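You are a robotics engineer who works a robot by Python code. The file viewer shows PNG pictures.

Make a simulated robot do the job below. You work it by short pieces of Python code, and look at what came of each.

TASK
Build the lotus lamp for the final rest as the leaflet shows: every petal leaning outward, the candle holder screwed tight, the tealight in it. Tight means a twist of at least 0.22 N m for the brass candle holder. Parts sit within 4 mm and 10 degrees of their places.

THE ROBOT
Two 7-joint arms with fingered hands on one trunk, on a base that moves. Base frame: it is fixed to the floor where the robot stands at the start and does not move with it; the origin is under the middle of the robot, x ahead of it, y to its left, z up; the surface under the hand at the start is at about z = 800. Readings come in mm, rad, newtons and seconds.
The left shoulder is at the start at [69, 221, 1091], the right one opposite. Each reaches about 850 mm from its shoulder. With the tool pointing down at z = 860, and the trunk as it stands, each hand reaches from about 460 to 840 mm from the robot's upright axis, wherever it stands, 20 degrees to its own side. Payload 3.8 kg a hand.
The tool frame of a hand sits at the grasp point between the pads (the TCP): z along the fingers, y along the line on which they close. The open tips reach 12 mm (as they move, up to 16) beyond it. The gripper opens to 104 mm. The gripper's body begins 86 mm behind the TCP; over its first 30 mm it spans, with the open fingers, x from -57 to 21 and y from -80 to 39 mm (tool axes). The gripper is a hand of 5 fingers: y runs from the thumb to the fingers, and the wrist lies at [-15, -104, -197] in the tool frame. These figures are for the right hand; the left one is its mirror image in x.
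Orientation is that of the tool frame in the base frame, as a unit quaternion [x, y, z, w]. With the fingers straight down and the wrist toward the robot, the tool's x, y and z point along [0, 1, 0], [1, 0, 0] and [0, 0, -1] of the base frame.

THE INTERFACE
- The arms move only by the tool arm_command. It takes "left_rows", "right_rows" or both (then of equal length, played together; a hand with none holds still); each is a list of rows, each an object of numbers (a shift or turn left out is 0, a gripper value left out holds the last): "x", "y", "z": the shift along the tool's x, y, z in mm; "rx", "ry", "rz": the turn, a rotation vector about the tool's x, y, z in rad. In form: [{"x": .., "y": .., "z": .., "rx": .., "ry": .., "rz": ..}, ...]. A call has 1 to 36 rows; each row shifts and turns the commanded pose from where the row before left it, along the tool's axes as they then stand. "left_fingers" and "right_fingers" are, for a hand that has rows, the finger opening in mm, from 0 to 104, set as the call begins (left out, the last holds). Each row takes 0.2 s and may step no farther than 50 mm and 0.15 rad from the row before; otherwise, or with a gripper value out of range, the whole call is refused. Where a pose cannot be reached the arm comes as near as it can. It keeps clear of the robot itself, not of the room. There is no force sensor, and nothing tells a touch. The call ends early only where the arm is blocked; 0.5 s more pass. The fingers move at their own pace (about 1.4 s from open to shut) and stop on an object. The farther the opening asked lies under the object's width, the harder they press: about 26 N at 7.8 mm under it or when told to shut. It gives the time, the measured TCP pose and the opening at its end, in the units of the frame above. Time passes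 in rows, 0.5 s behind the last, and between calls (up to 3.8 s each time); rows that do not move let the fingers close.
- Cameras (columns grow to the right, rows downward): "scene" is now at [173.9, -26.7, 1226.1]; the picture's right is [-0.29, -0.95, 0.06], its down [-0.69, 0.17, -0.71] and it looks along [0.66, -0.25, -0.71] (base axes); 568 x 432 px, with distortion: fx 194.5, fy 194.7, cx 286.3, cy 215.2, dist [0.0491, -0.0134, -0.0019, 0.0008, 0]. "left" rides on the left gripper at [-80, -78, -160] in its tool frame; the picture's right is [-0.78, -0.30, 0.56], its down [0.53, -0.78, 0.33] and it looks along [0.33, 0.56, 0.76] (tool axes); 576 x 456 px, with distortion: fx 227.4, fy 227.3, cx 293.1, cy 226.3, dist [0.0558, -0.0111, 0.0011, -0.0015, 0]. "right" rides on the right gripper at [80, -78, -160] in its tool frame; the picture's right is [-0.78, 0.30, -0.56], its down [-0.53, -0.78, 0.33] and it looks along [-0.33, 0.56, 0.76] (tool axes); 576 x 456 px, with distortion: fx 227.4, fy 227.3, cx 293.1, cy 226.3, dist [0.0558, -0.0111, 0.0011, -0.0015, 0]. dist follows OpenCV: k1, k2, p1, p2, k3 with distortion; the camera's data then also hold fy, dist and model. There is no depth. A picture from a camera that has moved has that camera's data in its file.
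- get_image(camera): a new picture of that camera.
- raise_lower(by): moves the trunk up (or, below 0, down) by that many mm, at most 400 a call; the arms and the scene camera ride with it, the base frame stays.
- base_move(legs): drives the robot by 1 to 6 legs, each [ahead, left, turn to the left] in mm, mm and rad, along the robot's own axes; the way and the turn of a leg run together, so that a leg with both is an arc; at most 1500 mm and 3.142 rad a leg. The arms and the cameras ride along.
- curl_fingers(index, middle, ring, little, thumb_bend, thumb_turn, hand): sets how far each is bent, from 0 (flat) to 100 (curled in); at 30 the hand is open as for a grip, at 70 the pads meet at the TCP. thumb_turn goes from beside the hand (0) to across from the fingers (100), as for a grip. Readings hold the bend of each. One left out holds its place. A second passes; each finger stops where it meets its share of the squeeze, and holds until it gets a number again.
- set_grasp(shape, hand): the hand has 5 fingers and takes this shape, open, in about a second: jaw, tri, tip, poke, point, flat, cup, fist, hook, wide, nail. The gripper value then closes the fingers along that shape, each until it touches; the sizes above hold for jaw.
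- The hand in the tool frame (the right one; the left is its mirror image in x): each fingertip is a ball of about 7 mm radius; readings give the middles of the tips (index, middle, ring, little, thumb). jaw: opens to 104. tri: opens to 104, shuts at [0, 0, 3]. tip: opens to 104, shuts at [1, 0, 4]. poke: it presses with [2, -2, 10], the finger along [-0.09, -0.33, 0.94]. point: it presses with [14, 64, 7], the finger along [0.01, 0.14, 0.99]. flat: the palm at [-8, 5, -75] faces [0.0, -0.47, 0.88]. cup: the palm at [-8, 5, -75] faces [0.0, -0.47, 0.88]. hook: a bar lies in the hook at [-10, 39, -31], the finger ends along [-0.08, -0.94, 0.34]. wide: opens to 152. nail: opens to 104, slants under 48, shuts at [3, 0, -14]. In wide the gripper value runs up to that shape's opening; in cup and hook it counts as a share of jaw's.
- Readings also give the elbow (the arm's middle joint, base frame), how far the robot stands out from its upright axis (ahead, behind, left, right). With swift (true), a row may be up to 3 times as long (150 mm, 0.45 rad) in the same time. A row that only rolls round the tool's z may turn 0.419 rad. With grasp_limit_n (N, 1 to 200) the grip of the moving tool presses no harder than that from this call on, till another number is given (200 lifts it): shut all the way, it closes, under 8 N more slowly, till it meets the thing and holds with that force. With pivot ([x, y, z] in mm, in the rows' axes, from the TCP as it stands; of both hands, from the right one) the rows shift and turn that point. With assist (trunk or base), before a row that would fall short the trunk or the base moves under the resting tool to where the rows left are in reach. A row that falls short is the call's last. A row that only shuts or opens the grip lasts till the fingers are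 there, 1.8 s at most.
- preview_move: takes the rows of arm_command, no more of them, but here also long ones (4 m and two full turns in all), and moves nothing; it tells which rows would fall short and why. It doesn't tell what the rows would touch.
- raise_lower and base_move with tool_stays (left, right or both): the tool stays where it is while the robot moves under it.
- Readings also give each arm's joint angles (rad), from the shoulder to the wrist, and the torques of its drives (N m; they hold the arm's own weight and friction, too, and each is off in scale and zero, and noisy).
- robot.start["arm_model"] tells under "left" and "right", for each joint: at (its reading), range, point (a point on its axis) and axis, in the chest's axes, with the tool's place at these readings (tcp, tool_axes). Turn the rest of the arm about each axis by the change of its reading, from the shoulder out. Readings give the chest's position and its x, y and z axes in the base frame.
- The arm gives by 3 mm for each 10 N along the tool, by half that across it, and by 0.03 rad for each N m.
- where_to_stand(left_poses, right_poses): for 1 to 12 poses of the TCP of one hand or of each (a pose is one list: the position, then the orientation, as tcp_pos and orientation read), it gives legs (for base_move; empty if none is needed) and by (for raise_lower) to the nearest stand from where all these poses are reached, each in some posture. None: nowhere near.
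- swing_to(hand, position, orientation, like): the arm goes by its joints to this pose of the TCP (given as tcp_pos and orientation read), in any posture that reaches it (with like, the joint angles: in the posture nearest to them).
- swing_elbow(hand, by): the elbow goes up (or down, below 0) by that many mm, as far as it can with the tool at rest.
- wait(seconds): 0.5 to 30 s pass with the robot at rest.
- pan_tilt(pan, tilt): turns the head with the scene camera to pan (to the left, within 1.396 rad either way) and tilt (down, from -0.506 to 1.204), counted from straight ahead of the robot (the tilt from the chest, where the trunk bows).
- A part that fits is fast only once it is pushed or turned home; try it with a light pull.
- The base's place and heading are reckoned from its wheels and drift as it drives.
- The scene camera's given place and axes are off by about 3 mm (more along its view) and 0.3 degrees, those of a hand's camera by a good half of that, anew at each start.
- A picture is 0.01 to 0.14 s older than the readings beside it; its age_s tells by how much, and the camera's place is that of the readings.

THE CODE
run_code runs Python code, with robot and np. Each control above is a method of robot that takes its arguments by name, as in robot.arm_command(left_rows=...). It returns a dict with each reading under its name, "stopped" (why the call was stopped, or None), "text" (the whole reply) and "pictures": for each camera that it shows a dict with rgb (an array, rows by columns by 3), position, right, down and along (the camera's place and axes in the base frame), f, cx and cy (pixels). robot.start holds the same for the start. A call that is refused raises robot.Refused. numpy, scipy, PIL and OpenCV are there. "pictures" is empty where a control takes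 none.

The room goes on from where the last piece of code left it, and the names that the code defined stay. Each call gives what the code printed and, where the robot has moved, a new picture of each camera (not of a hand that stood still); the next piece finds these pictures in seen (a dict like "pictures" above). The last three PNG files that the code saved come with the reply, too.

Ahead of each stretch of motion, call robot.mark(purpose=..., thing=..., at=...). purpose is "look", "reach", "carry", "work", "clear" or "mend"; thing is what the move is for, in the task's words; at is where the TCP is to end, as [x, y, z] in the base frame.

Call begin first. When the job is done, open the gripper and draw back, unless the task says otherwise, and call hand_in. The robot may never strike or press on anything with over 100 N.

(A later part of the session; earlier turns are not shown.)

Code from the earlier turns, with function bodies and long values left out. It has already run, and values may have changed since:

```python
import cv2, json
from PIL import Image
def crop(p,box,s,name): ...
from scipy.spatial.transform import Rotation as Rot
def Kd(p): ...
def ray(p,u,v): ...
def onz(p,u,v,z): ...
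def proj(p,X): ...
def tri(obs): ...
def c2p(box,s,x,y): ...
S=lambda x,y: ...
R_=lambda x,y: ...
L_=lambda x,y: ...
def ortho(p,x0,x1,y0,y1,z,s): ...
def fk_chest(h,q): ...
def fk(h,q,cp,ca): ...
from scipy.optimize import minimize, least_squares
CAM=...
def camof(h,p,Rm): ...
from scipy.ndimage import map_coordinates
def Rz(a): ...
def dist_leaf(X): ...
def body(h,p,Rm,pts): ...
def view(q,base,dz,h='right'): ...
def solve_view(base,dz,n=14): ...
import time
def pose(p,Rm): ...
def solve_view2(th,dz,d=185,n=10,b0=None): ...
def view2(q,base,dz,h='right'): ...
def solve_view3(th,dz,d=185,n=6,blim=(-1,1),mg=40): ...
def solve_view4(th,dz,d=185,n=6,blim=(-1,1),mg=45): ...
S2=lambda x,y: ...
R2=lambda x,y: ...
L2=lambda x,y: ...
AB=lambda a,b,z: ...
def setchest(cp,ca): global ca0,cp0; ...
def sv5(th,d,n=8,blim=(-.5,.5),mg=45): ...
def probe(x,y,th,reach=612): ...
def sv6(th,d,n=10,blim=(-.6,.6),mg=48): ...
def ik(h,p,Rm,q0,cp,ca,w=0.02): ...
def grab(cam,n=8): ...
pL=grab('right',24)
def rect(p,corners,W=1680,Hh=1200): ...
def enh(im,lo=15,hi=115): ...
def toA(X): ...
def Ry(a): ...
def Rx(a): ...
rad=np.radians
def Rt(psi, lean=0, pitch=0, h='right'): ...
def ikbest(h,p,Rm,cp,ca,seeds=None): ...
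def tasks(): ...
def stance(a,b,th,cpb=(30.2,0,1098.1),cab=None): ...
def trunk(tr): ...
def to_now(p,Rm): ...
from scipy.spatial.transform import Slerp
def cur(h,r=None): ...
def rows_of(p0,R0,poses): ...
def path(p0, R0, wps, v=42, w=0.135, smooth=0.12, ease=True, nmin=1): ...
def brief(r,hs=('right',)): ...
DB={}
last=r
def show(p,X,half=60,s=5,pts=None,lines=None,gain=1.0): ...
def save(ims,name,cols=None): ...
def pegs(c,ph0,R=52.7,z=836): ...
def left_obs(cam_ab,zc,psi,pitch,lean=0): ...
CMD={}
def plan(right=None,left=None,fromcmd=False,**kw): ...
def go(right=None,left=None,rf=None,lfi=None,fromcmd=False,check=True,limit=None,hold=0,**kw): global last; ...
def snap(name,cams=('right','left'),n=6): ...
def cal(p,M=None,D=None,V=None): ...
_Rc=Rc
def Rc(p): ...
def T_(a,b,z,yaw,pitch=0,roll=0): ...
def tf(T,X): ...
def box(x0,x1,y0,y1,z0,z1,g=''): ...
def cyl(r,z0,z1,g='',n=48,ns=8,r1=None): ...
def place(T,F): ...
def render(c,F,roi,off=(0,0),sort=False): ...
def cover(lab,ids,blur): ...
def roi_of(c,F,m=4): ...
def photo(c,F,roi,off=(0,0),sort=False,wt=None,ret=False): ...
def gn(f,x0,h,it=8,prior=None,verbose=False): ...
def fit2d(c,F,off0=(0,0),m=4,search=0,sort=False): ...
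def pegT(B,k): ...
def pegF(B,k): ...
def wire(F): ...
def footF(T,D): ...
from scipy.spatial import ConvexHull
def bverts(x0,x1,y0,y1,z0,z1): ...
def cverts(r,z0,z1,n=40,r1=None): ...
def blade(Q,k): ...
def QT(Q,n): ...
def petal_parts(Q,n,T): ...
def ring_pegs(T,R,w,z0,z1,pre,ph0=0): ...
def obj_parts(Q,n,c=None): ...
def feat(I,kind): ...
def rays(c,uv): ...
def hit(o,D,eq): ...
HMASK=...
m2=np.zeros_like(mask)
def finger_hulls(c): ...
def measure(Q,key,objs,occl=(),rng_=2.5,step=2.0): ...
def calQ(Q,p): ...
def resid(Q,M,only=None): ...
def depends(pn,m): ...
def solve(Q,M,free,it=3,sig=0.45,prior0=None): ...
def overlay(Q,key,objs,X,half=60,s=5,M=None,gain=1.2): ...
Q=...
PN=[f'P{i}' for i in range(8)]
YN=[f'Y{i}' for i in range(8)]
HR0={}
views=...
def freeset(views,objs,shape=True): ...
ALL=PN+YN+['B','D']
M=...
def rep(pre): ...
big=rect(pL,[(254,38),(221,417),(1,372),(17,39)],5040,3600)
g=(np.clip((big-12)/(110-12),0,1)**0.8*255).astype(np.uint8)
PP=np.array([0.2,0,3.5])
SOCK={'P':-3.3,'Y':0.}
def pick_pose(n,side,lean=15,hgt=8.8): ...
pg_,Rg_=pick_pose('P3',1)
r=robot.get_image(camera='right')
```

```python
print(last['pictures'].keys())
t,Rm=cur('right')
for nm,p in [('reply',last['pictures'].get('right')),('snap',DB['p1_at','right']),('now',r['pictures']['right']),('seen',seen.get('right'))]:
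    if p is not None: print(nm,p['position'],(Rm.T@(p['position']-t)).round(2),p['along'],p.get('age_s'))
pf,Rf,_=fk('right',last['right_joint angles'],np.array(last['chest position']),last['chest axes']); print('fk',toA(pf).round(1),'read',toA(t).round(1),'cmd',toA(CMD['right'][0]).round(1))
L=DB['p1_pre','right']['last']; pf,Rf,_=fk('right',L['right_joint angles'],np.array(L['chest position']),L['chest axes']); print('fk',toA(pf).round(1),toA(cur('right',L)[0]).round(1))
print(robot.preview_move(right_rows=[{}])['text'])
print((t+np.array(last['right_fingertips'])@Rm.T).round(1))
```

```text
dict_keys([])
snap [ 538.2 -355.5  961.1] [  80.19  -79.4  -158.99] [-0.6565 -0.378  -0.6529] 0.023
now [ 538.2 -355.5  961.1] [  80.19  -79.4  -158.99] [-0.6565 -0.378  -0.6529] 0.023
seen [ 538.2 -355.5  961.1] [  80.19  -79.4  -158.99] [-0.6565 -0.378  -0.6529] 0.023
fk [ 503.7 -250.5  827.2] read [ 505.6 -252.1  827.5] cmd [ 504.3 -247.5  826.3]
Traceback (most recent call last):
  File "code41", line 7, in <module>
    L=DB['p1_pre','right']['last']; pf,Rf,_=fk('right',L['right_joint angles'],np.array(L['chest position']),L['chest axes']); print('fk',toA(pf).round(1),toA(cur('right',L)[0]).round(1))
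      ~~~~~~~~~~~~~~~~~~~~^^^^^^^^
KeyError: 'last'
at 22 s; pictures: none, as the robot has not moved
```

```python
RCAM=_Rc(dict(right=CAM['right'][1][:,0],down=CAM['right'][1][:,1],along=CAM['right'][1][:,2]))
RCAML=_Rc(dict(right=CAM['left'][1][:,0],down=CAM['left'][1][:,1],along=CAM['left'][1][:,2]))
def tcpQ(Q,name,h='right'):
    p=DB[name,h]
    if '_R' not in p: p['_R']=_Rc(p)
    v=np.array([Q.get(f"v.{name}.{h}.{i}",0) for i in range(6)]); R0=p['_R']
    pos=np.array(p['position'])+R0@v[:3]; Rm=R0@Rot.from_rotvec(v[3:]/1000).as_matrix()@(RCAM if h=='right' else RCAML).T
    return pos-Rm@CAM[h][0],Rm
_calQ=calQ
def calQ(Q,p):
    q=_calQ(Q,p)
    if (p['name'],'right') in DB and 'last' in p: q['rtcp']=tcpQ(Q,p['name'])
    return q
def depends(pn,m):
    s=pn.split('.')
    if s[0]=='m': return m['key'][1]==s[1]
    if s[0]=='v': return m['key'][0]==s[1] and (m['key'][1]==s[2] or m['obj']+'.hx' in Q)
    if s[0]=='d': return DB[m['key']]['stance']==s[1]
    if s[0]=='zb': return True
    return m['obj']==s[0] or (len(s[0])==1 and m['obj'][0]==s[0]) or (m['obj']+'.T' in Q)
def freeset2(views,objs,shape=True):
    F=freeset(views,objs,shape)
    for k in F:
        if k[0]=='v': F[k]=0.7 if int(k[-1])<3 else 1.5
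        if k.startswith(('m.right','m.left')): F[k]=1.7 if int(k[-1])<3 else 3
    return F
views.append(('p1_at','right'))
for rg in (2.5,2):
    M=sum([measure(Q,k,ALL,rng_=rg,step=3) for k in views],[]); e,SD=solve(Q,M,freeset2(views,ALL)); print(e)
for pre in ['zb','m.r','m.l','B.','P.','v.p1']: rep(pre)
t,Rm=tcpQ(Q,'p1_at'); T=QT(Q,'P3'); print('pinch in foot frame',(T[1].T@(t+Rm@PP-T[0])).round(2))
c=calQ(Q,DB['p1_at','right']); tp=t+np.array(last['right_fingertips'])@Rm.T
circ=lambda X,r:[X+r*(np.cos(a)*c['right']+np.sin(a)*c['down']) for a in np.linspace(0,6.29,30)]
save([overlay(Q,('p1_at','right'),['P3'],(260,260),80,5,M),show(c,(280,270),50,8,lines=[circ(tp[0],7),circ(tp[4],7)],gain=1.3)],'a.png')
```

```text
0.20657979739575688
0.1954349409536182
{'zb': (813.33, 1.04)}
{'m.right.0': (1.72, 0.92), 'm.right.1': (0.28, 0.62), 'm.right.2': (1.79, 0.77), 'm.right.3': (-0.99, 1.26), 'm.right.4': (3.54, 1.22), 'm.right.5': (-0.19, 1.33)}
{'m.left.0': (0.82, 1.01), 'm.left.1': (1.79, 1.03), 'm.left.2': (-2.48, 0.99), 'm.left.3': (2.91, 1.63), 'm.left.4': (4.22, 1.54), 'm.left.5': (-2.22, 1.44)}
{'B.a': (674.74, 0.77), 'B.b': (203.62, 0.8), 'B.yaw': (8.8, 0.19), 'B.r': (78.98, 0.17), 'B.h': (14.54, 0.33), 'B.R': (53.18, 0.17), 'B.pw': (6.94, 0.19), 'B.ph': (7.5, 0.32), 'B.sw': (9.63, 0.23), 'B.sh': (34.43, 0.78), 'B.syaw': (-2.97, 5.3), 'B.th': (6.05, 1.0), 'B.tr': (2.7, 0.34)}
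{'P.L': (23.62, 0.22), 'P.W': (14.5, 0.12), 'P.H': (13.56, 0.33), 'P.z0': (10.2, 0.31), 'P.Lb': (74.35, 0.44), 'P.al0': (2.09, 1.46), 'P.al1': (68.7, 1.47), 'P.t': (2.79, 0.25), 'P.cup': (4.48, 0.48), 'P.w0': (8.36, 0.25), 'P.w1': (17.55, 0.14), 'P.w2': (23.25, 0.12), 'P.w3': (25.21, 0.1), 'P.w4': (22.71, 0.12), 'P.w5': (15.03, 0.15), 'P.w6': (0.72, 0.28)}
{'v.p1_pre.left.0': (0.3, 0.57), 'v.p1_pre.left.1': (0.54, 0.62), 'v.p1_pre.left.2': (-0.11, 0.61), 'v.p1_pre.left.3': (0.39, 1.25), 'v.p1_pre.left.4': (0.69, 1.23), 'v.p1_pre.left.5': (0.41, 1.2), 'v.p1_pre.right.0': (0.61, 0.45), 'v.p1_pre.right.1': (0.25, 0.48), 'v.p1_pre.right.2': (-0.74, 0.45), 'v.p1_pre.right.3': (-0.19, 1.14), 'v.p1_pre.right.4': (-0.09, 1.28), 'v.p1_pre.right.5': (-1.12, 1.14), 'v.p1_at.right.0': (0.05, 0.45), 'v.p1_at.right.1': (-0.11, 0.48), 'v.p1_at.right.2': (0.44, 0.47), 'v.p1_at.right.3': (0.17, 1.19), 'v.p1_at.right.4': (-0.29, 1.31), 'v.p1_at.right.5': (0.36, 1.11)}
pinch in foot frame [-2.26 -3.56  9.55]
at 22 s; pictures: a.png
```

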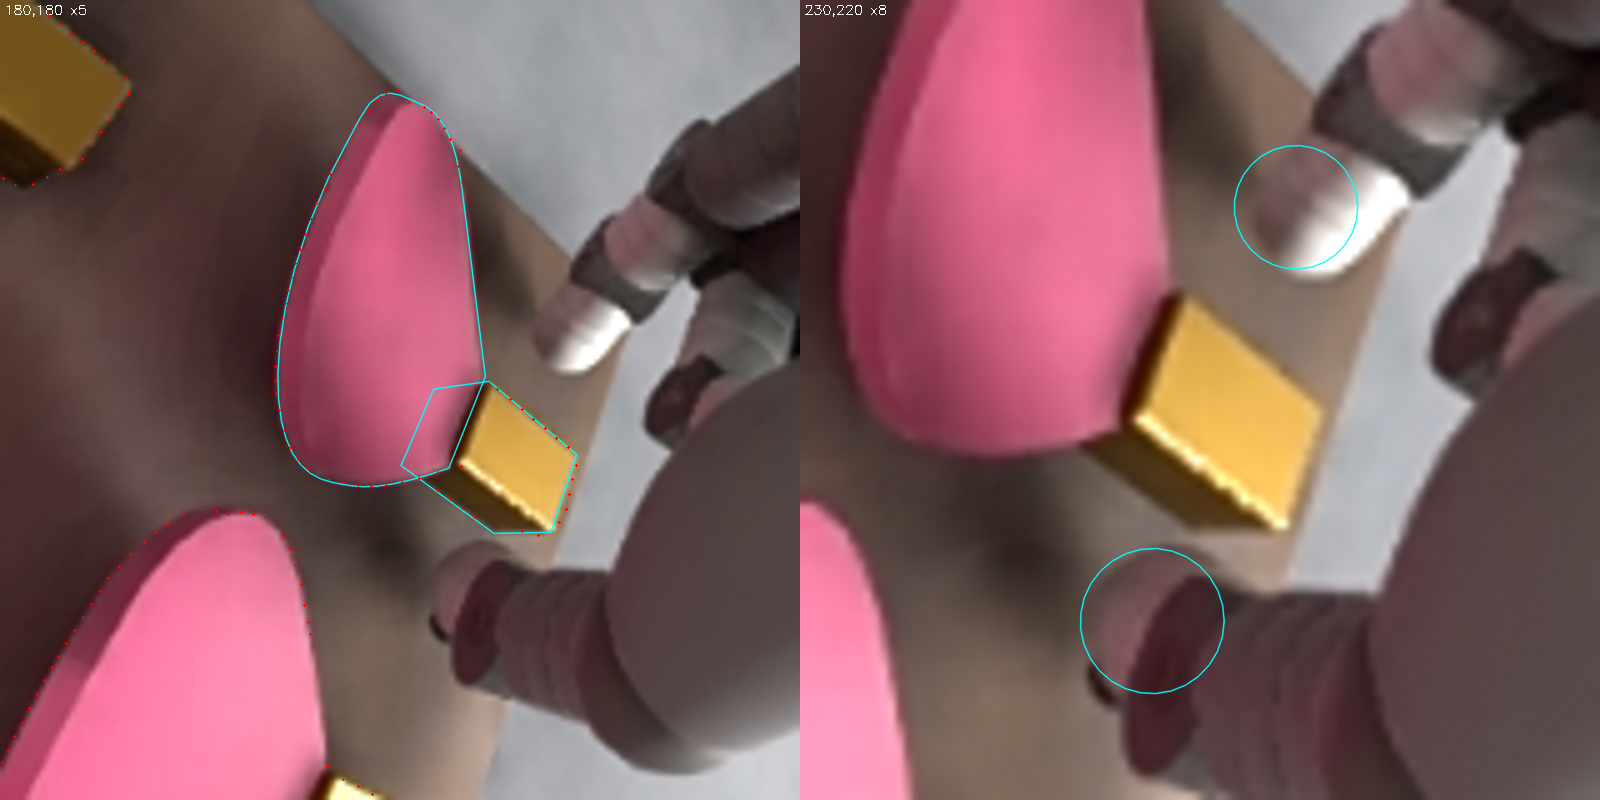

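```python
def nudge(d,h='right',w=None,n=1,fingers=None,hold=0,limit=None,quiet=False,Rm=None):
    # d: shift in the world frame, w: rotation vector in the world frame
    global last
    p0,R0=CMD[h]; d=np.array(d,float); w=np.zeros(3) if w is None else np.array(w,float)
    ps=[(p0+d*(k+1)/n,Rot.from_rotvec(w*(k+1)/n).as_matrix()@R0) for k in range(n)]
    B={h+'_rows':rows_of(p0,R0,ps)+[{}]*hold}
    if fingers is not None: B[h+'_fingers']=fingers
    if limit is not None: B['grasp_limit_n']=limit
    last=robot.arm_command(**B); CMD[h]=ps[-1]
    if not quiet: brief(last,(h,))
    return last
CMD['right']=(CMD['right'][0]-(AB(0.6,0.7,-0.8)),CMD['right'][1])
nudge(AB(-0.3,3.4,-0.6))
snap('p1_at2',('right',),3); print(toA(tcpQ(Q,'p1_at2')[0]).round(2),toA(t).round(2),toA(CMD['right'][0]).round(2))
nudge([0,0,0],fingers=0); print(last['right_fingertips'],last['right_bend'])
snap('p1_shut',('right',)); print(toA(tcpQ(Q,'p1_shut')[0]).round(2))
save([overlay(Q,('p1_at2','right'),['P3'],(260,260),70,6),overlay(Q,('p1_shut','right'),['P3'],(260,260),70,6)],'a.png')
```

```text
t 22.7 stop None | right A[505.0, -247.3, 826.4] op 33.1 q [-0.01, 1.54, -0.58, 1.86, 1.0, -1.58, 2.31] right joints allow a turn about the tool's z of: [1.047, -6.283]
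[ 504.49 -247.5   825.97] [ 505.16 -250.83  826.31] [ 503.39 -244.77  826.48]
t 24.4 stop None | right A[504.9, -247.4, 826.4] op 8.2 q [-0.01, 1.54, -0.58, 1.86, 1.0, -1.58, 2.31] right joints allow a turn about the tool's z of: [1.047, -6.283]
[[1.3, 12.1, 4.3], [-8.1, -4.2, -52.0], [-25.3, -6.5, -59.6], [-35.9, -7.9, -65.7], [-0.4, -10.8, 2.8]] [66.0, 96.0, 98.0, 99.0, 66.0, 100.0]
[ 504.34 -247.54  826.01]
at 24 s; pictures: scene, right, a.png
```

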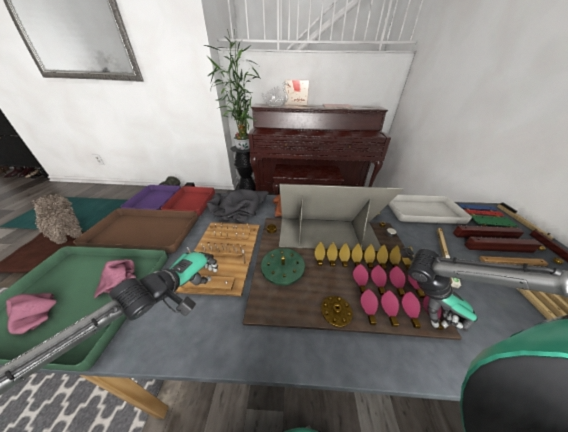

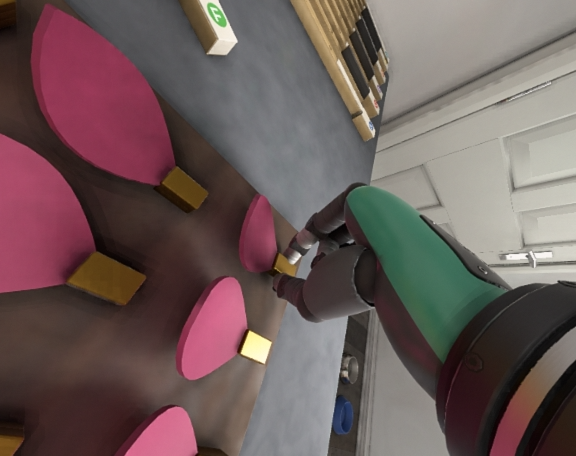

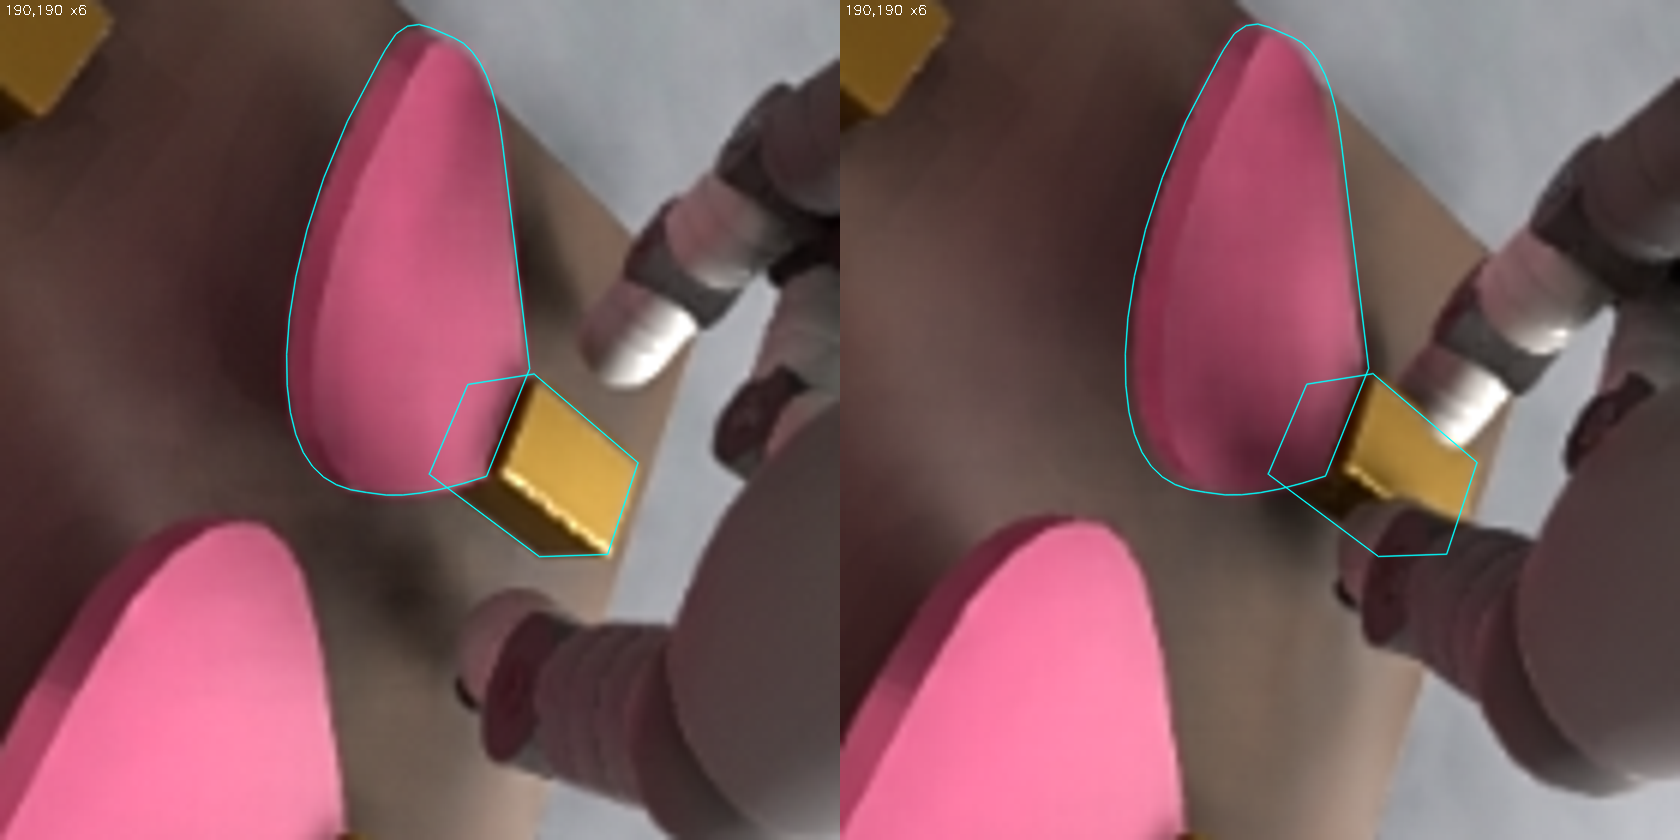

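```python
def hold_init(n,name):
    t,Rm=tcpQ(Q,name); T=QT(Q,n); d=Rm.T@(T[0]-t); HR0[n]=Rm.T@T[1]
    Q.update({n+'.hx':d[0],n+'.hy':d[1],n+'.hz':d[2],n+'.rx':0.,n+'.ry':0.,n+'.rz':0.})
hold_init('P3','p1_shut')
def ring_pose(k,n,dz=0,Qq=None):
    Qq=Qq or Q; T=QT(Qq,'B'); Z=Rz(rad(45*k)); return tf(T,Z@[Qq['B.R']-SOCK['P'],0,Qq['B.h']+dz]),T[1]@Z
robot.mark(purpose="carry",thing="pink petal",at=ring_pose(1,'P3',12)[0].tolist())
nudge([0,0,60],n=3); print(last['right_fingertips'])
snap('p1_up',('right',))
def hfree(n,s=1.5,a=4): return {**{n+'.'+k:s for k in('hx','hy','hz')},**{n+'.'+k:a for k in('rx','ry','rz')}}
Q0=dict(Q)
for rg in (4,2.5,2):
    M=measure(Q,('p1_up','right'),['P3'],rng_=rg,step=1.5); e,SD=solve(Q,M,hfree('P3'),prior0={k:Q0[k] for k in hfree('P3')})
print(e,{k:(round(Q0[k],2),round(Q[k],2),round(SD[k],2)) for k in SD})
save([overlay(Q,('p1_up','right'),['P3'],(265,250),70,6,M)],'a.png')
```

```text
t 25.5 stop None | right A[502.7, -246.3, 888.4] op 8.3 q [0.02, 1.76, -0.59, 1.99, 1.18, -1.56, 2.33] right joints allow a turn about the tool's z of: [1.047, -6.283]
[[1.3, 12.1, 4.3], [-7.8, -3.2, -58.5], [-25.3, -5.9, -64.5], [-37.3, -6.4, -70.5], [0.1, -11.8, 3.3]]
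0.1354939309913616 {'P3.hx': (np.float64(5.49), 4.71, np.float64(0.41)), 'P3.hy': (np.float64(-0.21), 0.43, np.float64(0.36)), 'P3.hz': (np.float64(11.66), 12.73, np.float64(0.65)), 'P3.rx': (0.0, 2.15, np.float64(0.38)), 'P3.ry': (0.0, -1.27, np.float64(0.28)), 'P3.rz': (0.0, -1.76, np.float64(0.46))}
at 26 s; pictures: scene, right, a.png
```

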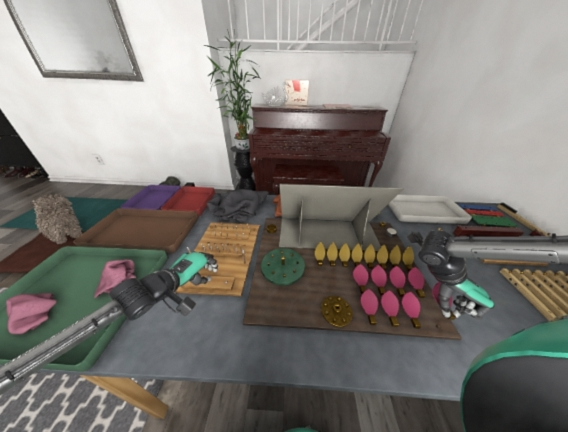

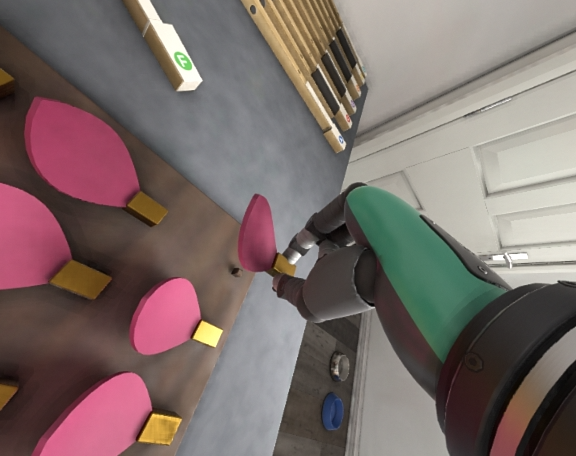

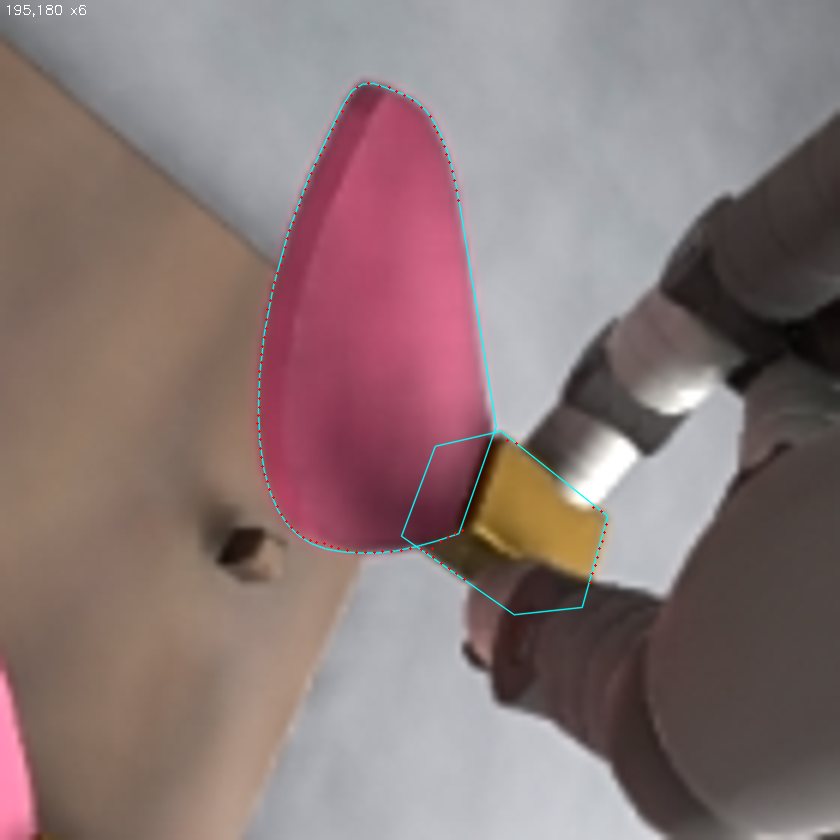

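```python
def vfree(name,cams=('right',),s=0.7,a=1.5): return {f'v.{name}.{c}.{i}':(s if i<3 else a) for c in cams for i in range(6)}
rest=[n for n in PN if n!='P3']
for rg in (3,2):
    M=measure(Q,('p1_up','right'),rest,rng_=rg,step=3); e,SD=solve(Q,M,vfree('p1_up'))
print(e,[round(Q[k],2) for k in SD])
c=calQ(Q,DB['p1_up','right']); T=QT(Q,'P3')
def rackF(x): return place(T,box(x[0]-x[2]/2,x[0]+x[2]/2,x[1]-x[2]/2,x[1]+x[2]/2,0,x[3]))
ro=roi_of(c,rackF([-3.3,0,7,7]),5)
for x0 in ([-3.3,0,7,7],[-1,0,6,5],[-5,0,6,6]):
    x,e=gn(lambda x:photo(c,rackF(x),ro),x0,0.3,12); print(x.round(2),e)
save([show(c,tf(T,[-3,0,3]),15,24,lines=wire(rackF(x)),gain=1.5),show(c,tf(T,[-3,0,3]),15,24,gain=1.5)],'a.png')
```

```text
0.1858234104920265 [0.78, -0.09, 0.32, 0.99, 0.28, -0.32]
[-3.01  0.74  6.28 12.23] 10.30848751445131
[0.07 0.15 6.53 5.73] 9.995563824259518
[-3.05  0.73  6.45 11.97] 10.250443285372397
at 26 s; pictures: a.png
```

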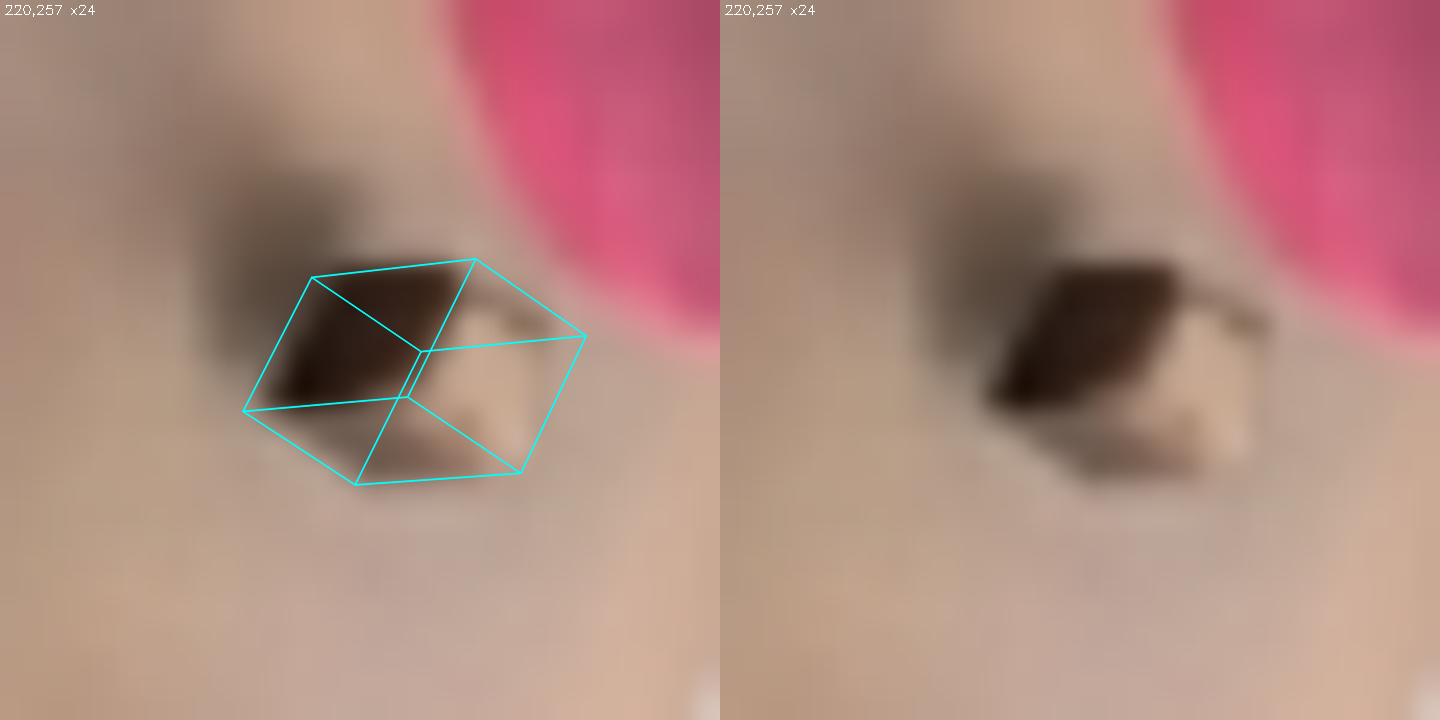

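```python
obs=[((1,-1,0),(338,266)),((1,1,0),(262,405)),((-1,1,0),(370,482)),((1,-1,1),(456,262)),((1,1,1),(408,390)),((-1,-1,1),(556,325)),((-1,1,1),(520,470))]
def f(x): return np.concatenate([proj(c,tf(T,[x[0]+s[0]*x[2]/2,x[1]+s[1]*x[2]/2,s[2]*x[3]]))-c2p((220,257),24,*u) for s,u in obs])
s=least_squares(f,[-3,0,6,9]); print(s.x.round(2),np.abs(s.fun).max())
I=c['avg'][ro[1]:ro[3],ro[0]:ro[2]]; wt=(cv2.dilate((feat(I,'pink')>0.45).astype(np.uint8)*(I.sum(-1)>250).astype(np.uint8),np.ones((5,5),np.uint8))==0).astype(float)
x,e=gn(lambda x:photo(c,rackF(x),ro,wt=wt),s.x,0.3,12); print(x.round(2),e)
```

```text
[-3.76  0.02  6.3   9.72] 0.6242327184094734
[-3.12  0.56  6.29 11.8 ] 8.502510208148989
at 26 s; pictures: none, as the robot has not moved
```

```python
SOCK['P']=-3.5
def inhand(n): return np.array([Q[n+'.hx'],Q[n+'.hy'],Q[n+'.hz']]),Rot.from_rotvec(rad([Q[n+'.rx'],Q[n+'.ry'],Q[n+'.rz']])).as_matrix()@HR0[n]
def hand_for(n,T):
    d,Rr=inhand(n); Rm=T[1]@Rr.T; return T[0]-Rm@d,Rm
ph_,Rh_=hand_for('P3',ring_pose(1,'P3',20)); p0,R0=cur('right')
Rm1=Slerp([0,1],Rot.from_matrix([R0,Rh_]))([0.2,0.9]).as_matrix()
go([(AB(530,-160,935),Rm1[0]),(ph_+AB(-25,-45,60),Rm1[1]),(ph_+[0,0,15],Rh_),(ph_,Rh_)])
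snap('p1_h')
save([overlay(Q,('p1_h','right'),['P3','B'],(285,265),100,4),overlay(Q,('p1_h','left'),['P3','B'],(420,130),80,5,gain=1.5)],'a.png')
```

```text
t 29.5 stop None | right A[704.6, 252.7, 859.9] op 8.3 q [1.35, -0.07, -1.8, 0.52, 0.94, -1.54, 1.69] right joints allow a turn about the tool's z of: [0.0, -2.269]
   err right [-1.8  4.1 -1.4] [ 0.01 -0.35  0.01]
at 30 s; pictures: scene, right, a.png
```

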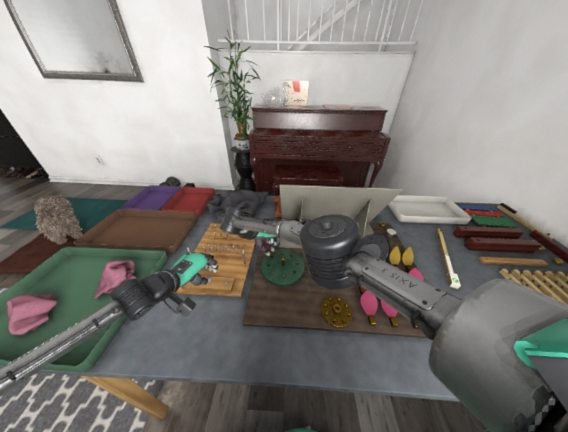

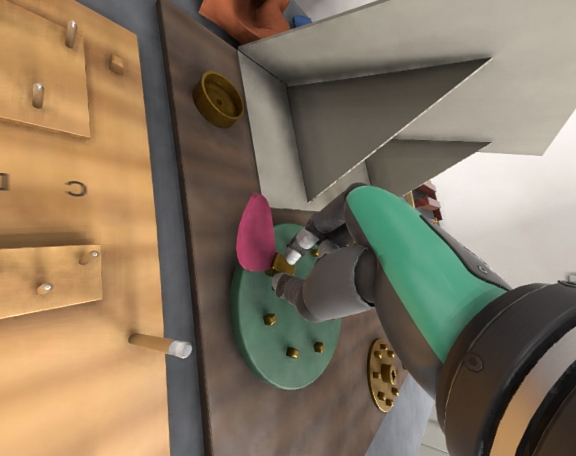

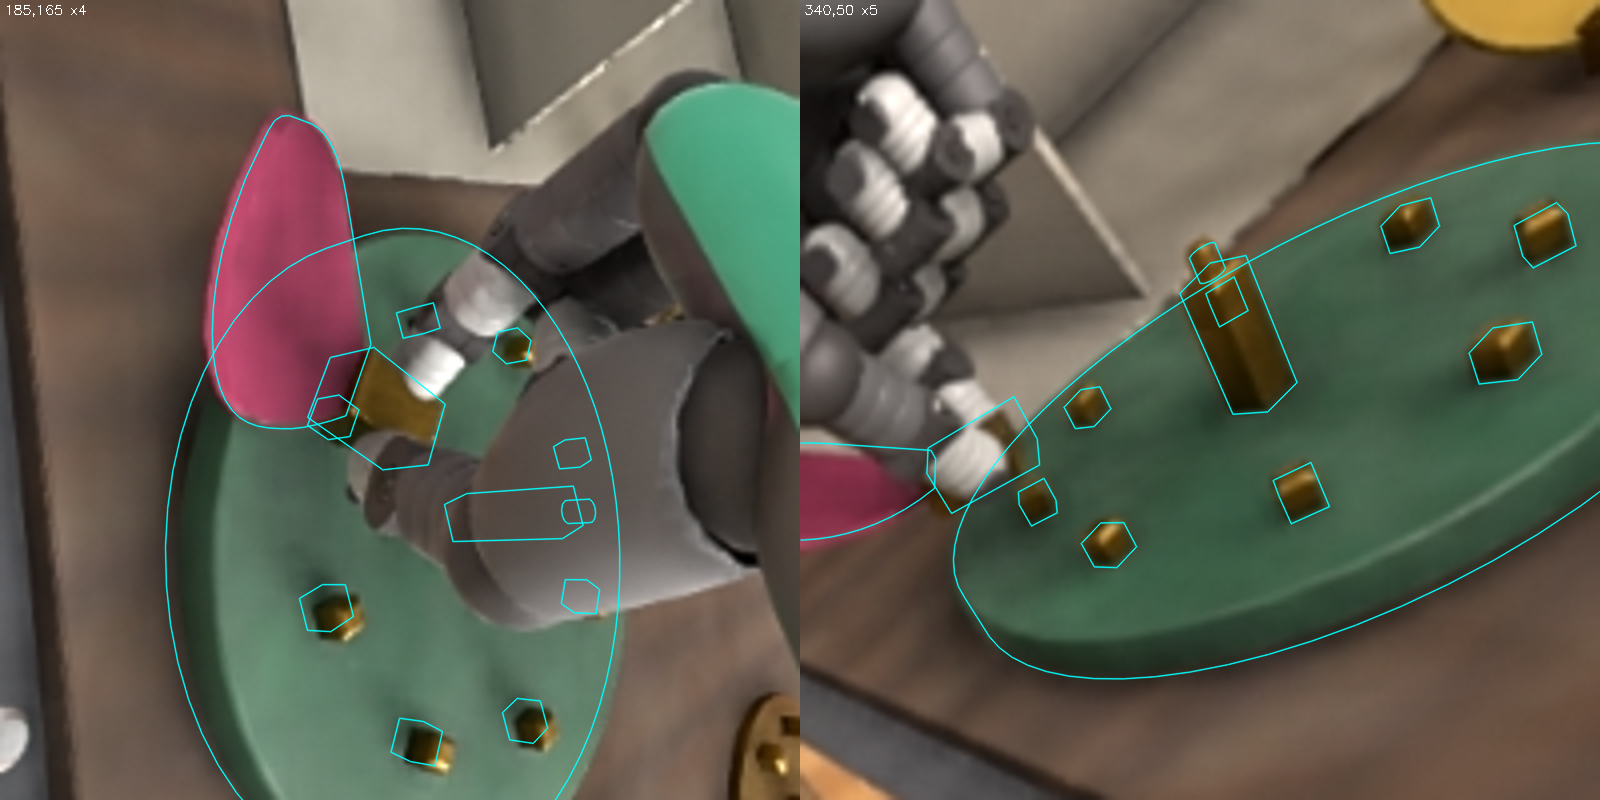

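```python
for k in ('hx','hy','hz','rx','ry','rz'): Q['Ph.'+k]=Q.pop('P3.'+k)
HR0['Ph']=HR0['P3']
VO={k:list(ALL) for k in views}
VO['p1_at2','right']=PN; VO['p1_up','right']=rest
VO['p1_h','right']=['B','D','Ph']; VO['p1_h','left']=['B','Ph']+YN[:2]
t0=time.time()
for rg in (4,2.5,2):
    M=sum([measure(Q,k,o,rng_=rg if k[0]=='p1_h' else 2,step=3 if k[0]!='p1_h' else 1.5) for k,o in VO.items()],[])
    F=freeset2(list(VO),ALL); F.update(hfree('Ph',2,5)); e,SD=solve(Q,M,F); print(e,time.time()-t0)
for pre in ['zb','m.r','m.l','B.','Ph','v.p1_h']: rep(pre)
def held_T(Q,n,name): t,Rm=tcpQ(Q,name); d,Rr=inhand(n); return t+Rm@d,Rm@Rr
def rel(T,Tg,sock):
    d=Tg[1].T@(tf(T,[sock,0,0])-tf(Tg,[sock,0,0])); w=np.degrees(Rot.from_matrix(Tg[1].T@T[1]).as_rotvec()); return d,w
d,w=rel(held_T(Q,'Ph','p1_h'),ring_pose(1,'Ph'),SOCK['P']); print('socket rel peg (radial, tangential, up)',d.round(2),'roll,pitch,yaw',w.round(2))
save([overlay(Q,('p1_h','right'),['Ph','B'],(285,265),100,4,M),overlay(Q,('p1_h','left'),['Ph','B'],(385,130),80,5,M,gain=1.5)],'a.png')
```

```text
0.20590437560388497 4.325510263442993
0.20304533381511666 8.482386589050293
0.20346487859446194 13.750841617584229
{'zb': (813.5, 0.88)}
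{'m.right.0': (1.38, 0.79), 'm.right.1': (0.31, 0.53), 'm.right.2': (2.09, 0.66), 'm.right.3': (-0.38, 1.08), 'm.right.4': (4.44, 1.06), 'm.right.5': (-1.28, 1.11)}
{'m.left.0': (1.89, 0.87), 'm.left.1': (1.05, 0.87), 'm.left.2': (-2.74, 0.87), 'm.left.3': (2.32, 1.41), 'm.left.4': (3.88, 1.36), 'm.left.5': (-1.2, 1.24)}
{'B.a': (673.66, 0.58), 'B.b': (202.88, 0.61), 'B.yaw': (8.83, 0.13), 'B.r': (78.92, 0.14), 'B.h': (15.01, 0.22), 'B.R': (52.95, 0.12), 'B.pw': (6.79, 0.12), 'B.ph': (7.77, 0.2), 'B.sw': (9.58, 0.16), 'B.sh': (34.09, 0.62), 'B.syaw': (-3.08, 4.94), 'B.th': (6.52, 0.8), 'B.tr': (2.84, 0.26)}
{'Ph.hx': (5.59, 0.59), 'Ph.hy': (-0.25, 0.56), 'Ph.hz': (12.68, 0.91), 'Ph.rx': (2.26, 0.43), 'Ph.ry': (-1.41, 0.27), 'Ph.rz': (-0.37, 0.45)}
{'v.p1_h.right.0': (-1.53, 0.49), 'v.p1_h.right.1': (-0.67, 0.53), 'v.p1_h.right.2': (0.33, 0.51), 'v.p1_h.right.3': (0.46, 1.27), 'v.p1_h.right.4': (0.79, 1.25), 'v.p1_h.right.5': (-0.89, 1.27), 'v.p1_h.left.0': (0.29, 0.49), 'v.p1_h.left.1': (0.03, 0.5), 'v.p1_h.left.2': (-0.11, 0.54), 'v.p1_h.left.3': (0.75, 1.11), 'v.p1_h.left.4': (0.16, 1.14), 'v.p1_h.left.5': (0.54, 1.06)}
socket rel peg (radial, tangential, up) [ 5.22  3.7  16.67] roll,pitch,yaw [-0.25  0.49 -1.26]
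at 30 s; pictures: a.png
```

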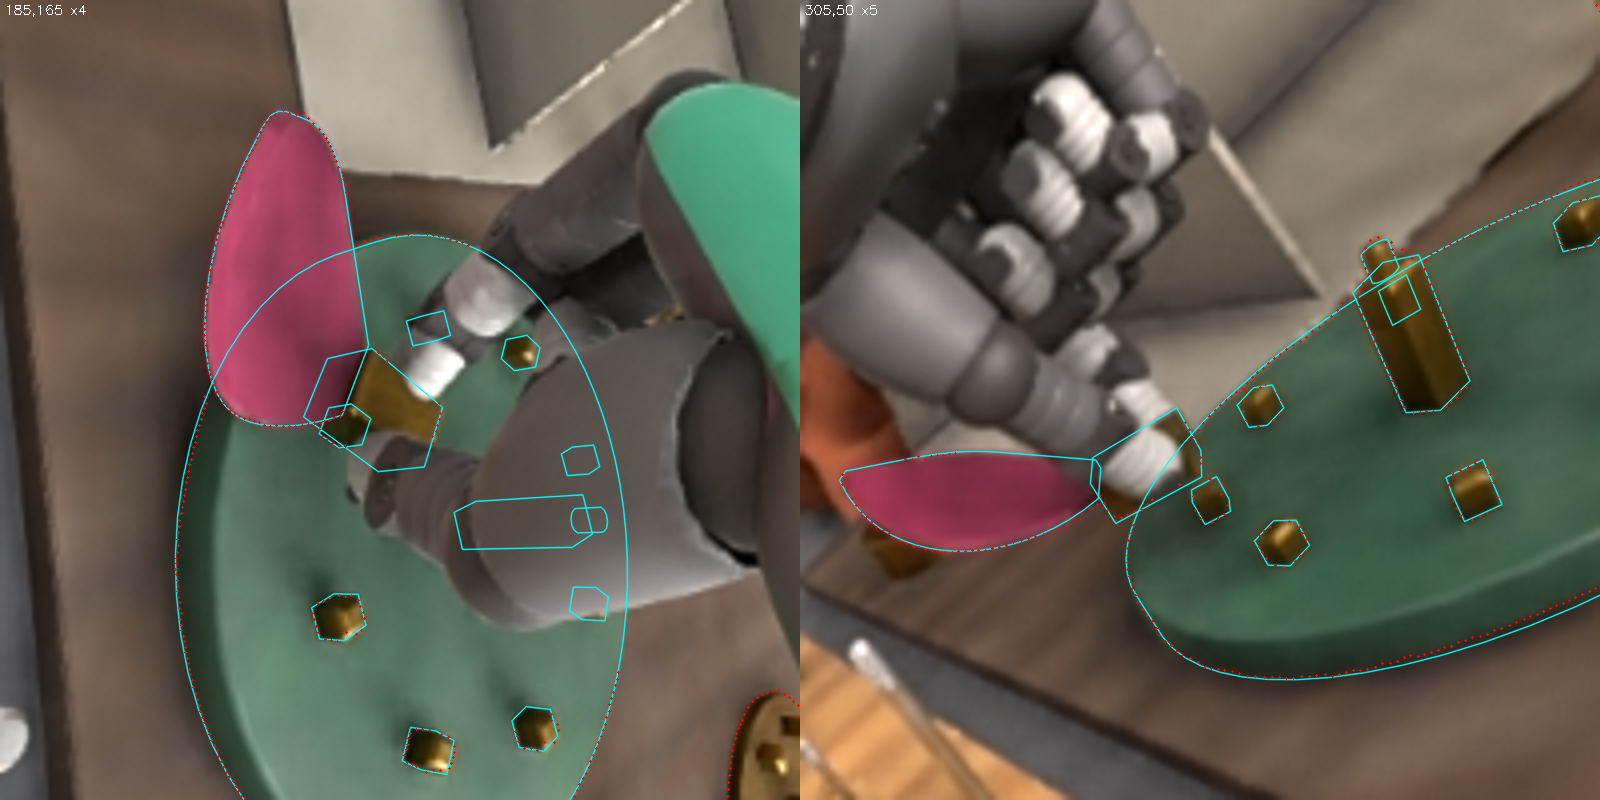

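```python
import inspect as _i
def rcyl(r,z0,z1,e,n=64): return np.vstack([cverts(r-e,z0,z1,n),cverts(r,z0+e,z1-e,n)])
_obj_parts=obj_parts
def obj_parts(Q,n,c=None):
    D=_obj_parts(Q,n,c)
    if n=='B': D['Bd']=(tf(QT(Q,n),rcyl(Q['B.r'],0,Q['B.h'],Q['B.e'])),'green')
    return D
Q['B.e']=1.2
def measure(Q,key,objs,occl=(),rng_=2.5,step=2.0):
    c=calQ(Q,DB[key]); D={}
    for n in list(objs)+list(occl):
        for pn,v in obj_parts(Q,n,c).items(): D[pn]=(n,)+v
    EQ={pn:ConvexHull(v[1]).equations for pn,v in D.items()}; FH=finger_hulls(c); o=c['position']; out=[]; Hh,W=c['avg'].shape[:2]
    hm=m2 if (c['cam']=='right' and 'last' in c) else HMASK[c['cam']]
    for pn,(n,V,kind) in D.items():
        if n not in objs: continue
        uv=proj(c,V)
        if uv.min()<-2000: continue
        try: hv=ConvexHull(uv).vertices
        except Exception: continue
        S_=[]; cen=uv[hv].mean(0); N2=64 if len(V)==256 else len(V)//2
        for i,j in zip(hv,np.roll(hv,-1)):
            if len(V)>8 and min((i-j)%N2,(j-i)%N2)>2: continue
            d=uv[j]-uv[i]; l=np.linalg.norm(d)
            if l<(2.0 if len(V)==8 else 0.6): continue
            nr=np.array([d[1],-d[0]])/l; nr*=np.sign(nr@(uv[i]-cen)); m=max(1,int((l-(1.5 if len(V)==8 else 0))/step+.5))
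            e=min(0.75/l,.3) if len(V)==8 else 0
            for t in e+(1-2*e)*(np.arange(m)+.5)/m: S_.append((i,j,t,*nr,min(1,l/m/step)))
        if not S_: continue
        S_=np.array(S_); i=S_[:,0].astype(int); j=S_[:,1].astype(int); lam=S_[:,2:3]; nr=S_[:,3:5]
        X=V[i]*(1-lam)+V[j]*lam; u=proj(c,X); dist=np.linalg.norm(X-o,axis=1)
        ok=(u[:,0]>4)&(u[:,0]<W-5)&(u[:,1]>4)&(u[:,1]<Hh-5)
        if not ok.any(): continue
        ui=np.clip(u.round().astype(int),0,[W-1,Hh-1]); ok&=hm[ui[:,1],ui[:,0]]==0
        for sg in (-1.5,1.5):
            Dr=rays(c,np.clip(u+sg*nr,-50,700))
            for qn_,eq in EQ.items():
                if qn_==pn: continue
                t=hit(o,Dr,eq); same=(D[qn_][2]==kind) or ({D[qn_][2],kind}=={'brass','yellow'})
                if kind=='green' or same: ok&=~np.isfinite(t) if (sg>0 or kind=='green') else ~(t<dist-2)
                elif D[qn_][2]=='green': ok&=~(t<dist-6)
                else: ok&=~(t<dist-1)
            for eq in FH: ok&=~(hit(o,Dr,eq)<dist+3)
        if not ok.any(): continue
        ts=np.arange(-rng_-2.5,rng_+2.51,.25); pts=u[ok,None]+ts[None,:,None]*nr[ok,None]
        I=np.stack([map_coordinates(c['avg'][...,ch],[pts[...,1],pts[...,0]],order=1,mode='nearest') for ch in range(3)],-1)
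        F=feat(I,kind); g=np.zeros_like(F); g[:,4:-4]=F[:,:-8]-F[:,8:]; g2=g*(np.abs(ts)<=rng_+.01)*(1-0.25*(ts/rng_)**2); b=g2.argmax(1); ar=np.arange(len(b))
        tt=[]; ww=[]
        for a_,b_ in zip(ar,b):
            if g[a_,b_]<0.16 or b_<10 or b_>len(ts)-11: tt.append(0); ww.append(0); continue
            Ci=I[a_,b_-8:b_-5].mean(0); Co=I[a_,b_+6:b_+9].mean(0); d=Ci-Co; dd=d@d
            al=(I[a_,b_-6:b_+7]-Co)@d/dd; tt.append(ts[b_-6]-.125+np.clip(al,0,1).sum()*.25); ww.append(min(1,g[a_,b_]/0.4)*min(1,np.sqrt(dd)/30))
        tt=np.array(tt); ww=np.array(ww)*np.sqrt(S_[ok,5])*(0.55 if kind=='green' else 1); k2=ww>0
        if k2.any(): out.append(dict(key=key,obj=n,part=pn,i=i[ok][k2],j=j[ok][k2],lam=lam[ok][k2],n=nr[ok][k2],t=(u[ok]+tt[:,None]*nr[ok])[k2],w=ww[k2]))
    return out
def correct(name,n,Tg,sock,rot=1.0,steps=1,**kw):
    # move the hand so that the held part comes to Tg
    T=held_T(Q,n,name); t,Rm=tcpQ(Q,name); w=rot*Rot.from_matrix(Tg[1]@T[1].T).as_rotvec(); Wm=Rot.from_rotvec(w).as_matrix()
    s0=tf(T,[sock,0,0]); s1=tf(Tg,[sock,0,0]); t1=s1+Wm@(t-s0)
    return nudge(t1-t,w=w,n=steps,**kw)
PLACED=[]
def look(name,n='Ph',extra=('B',),occl=(),base=True,cams=('right','left'),rngs=(3.5,2.2,1.8),snapit=True,hs=1.5,ha=4):
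    global M,SD
    if snapit: snap(name,cams)
    Q0=dict(Q); F=vfree(name,cams,1.0,2.0)
    if n: F.update(hfree(n,hs,ha))
    if base: F.update({'B.a':1.0,'B.b':1.0,'B.yaw':0.5})
    objs=list(extra)+([n] if n else [])
    for rg in rngs:
        M=sum([measure(Q,(name,c),objs,occl,rng_=rg,step=1.5) for c in cams],[]); e,SD=solve(Q,M,F,prior0={k:Q0[k] for k in F if k[0]!='v'})
    print(name,'fit %.2f px'%e,'base',[round(Q[k],2) for k in('B.a','B.b','B.yaw')],'inhand',[round(Q[n+'.'+k],2) for k in('hx','hy','hz','rx','ry','rz')] if n else '')
correct('p1_h','Ph',ring_pose(1,'Ph',10),SOCK['P'])
look('p1_h2')
d,w=rel(held_T(Q,'Ph','p1_h2'),ring_pose(1,'Ph'),SOCK['P']); print(d.round(2),w.round(2))
save([overlay(Q,('p1_h2','right'),['Ph','B'],(285,275),66,6,M),overlay(Q,('p1_h2','left'),['Ph','B'],(385,145),50,8,M,gain=1.5)],'a.png')
```

```text
t 30.2 stop None | right A[706.5, 245.0, 851.0] op 8.3 q [1.35, 0.0, -1.8, 0.64, 0.92, -1.52, 1.72] right joints allow a turn about the tool's z of: [0.0, -2.269]
p1_h2 fit 0.27 px base [673.69, 203.23, 8.77] inhand [5.74, -0.23, 12.01, 2.0, -1.56, -0.7]
[-0.56 -2.    8.33] [-0.22 -0.35  0.48]
at 30 s; pictures: scene, right, a.png
```

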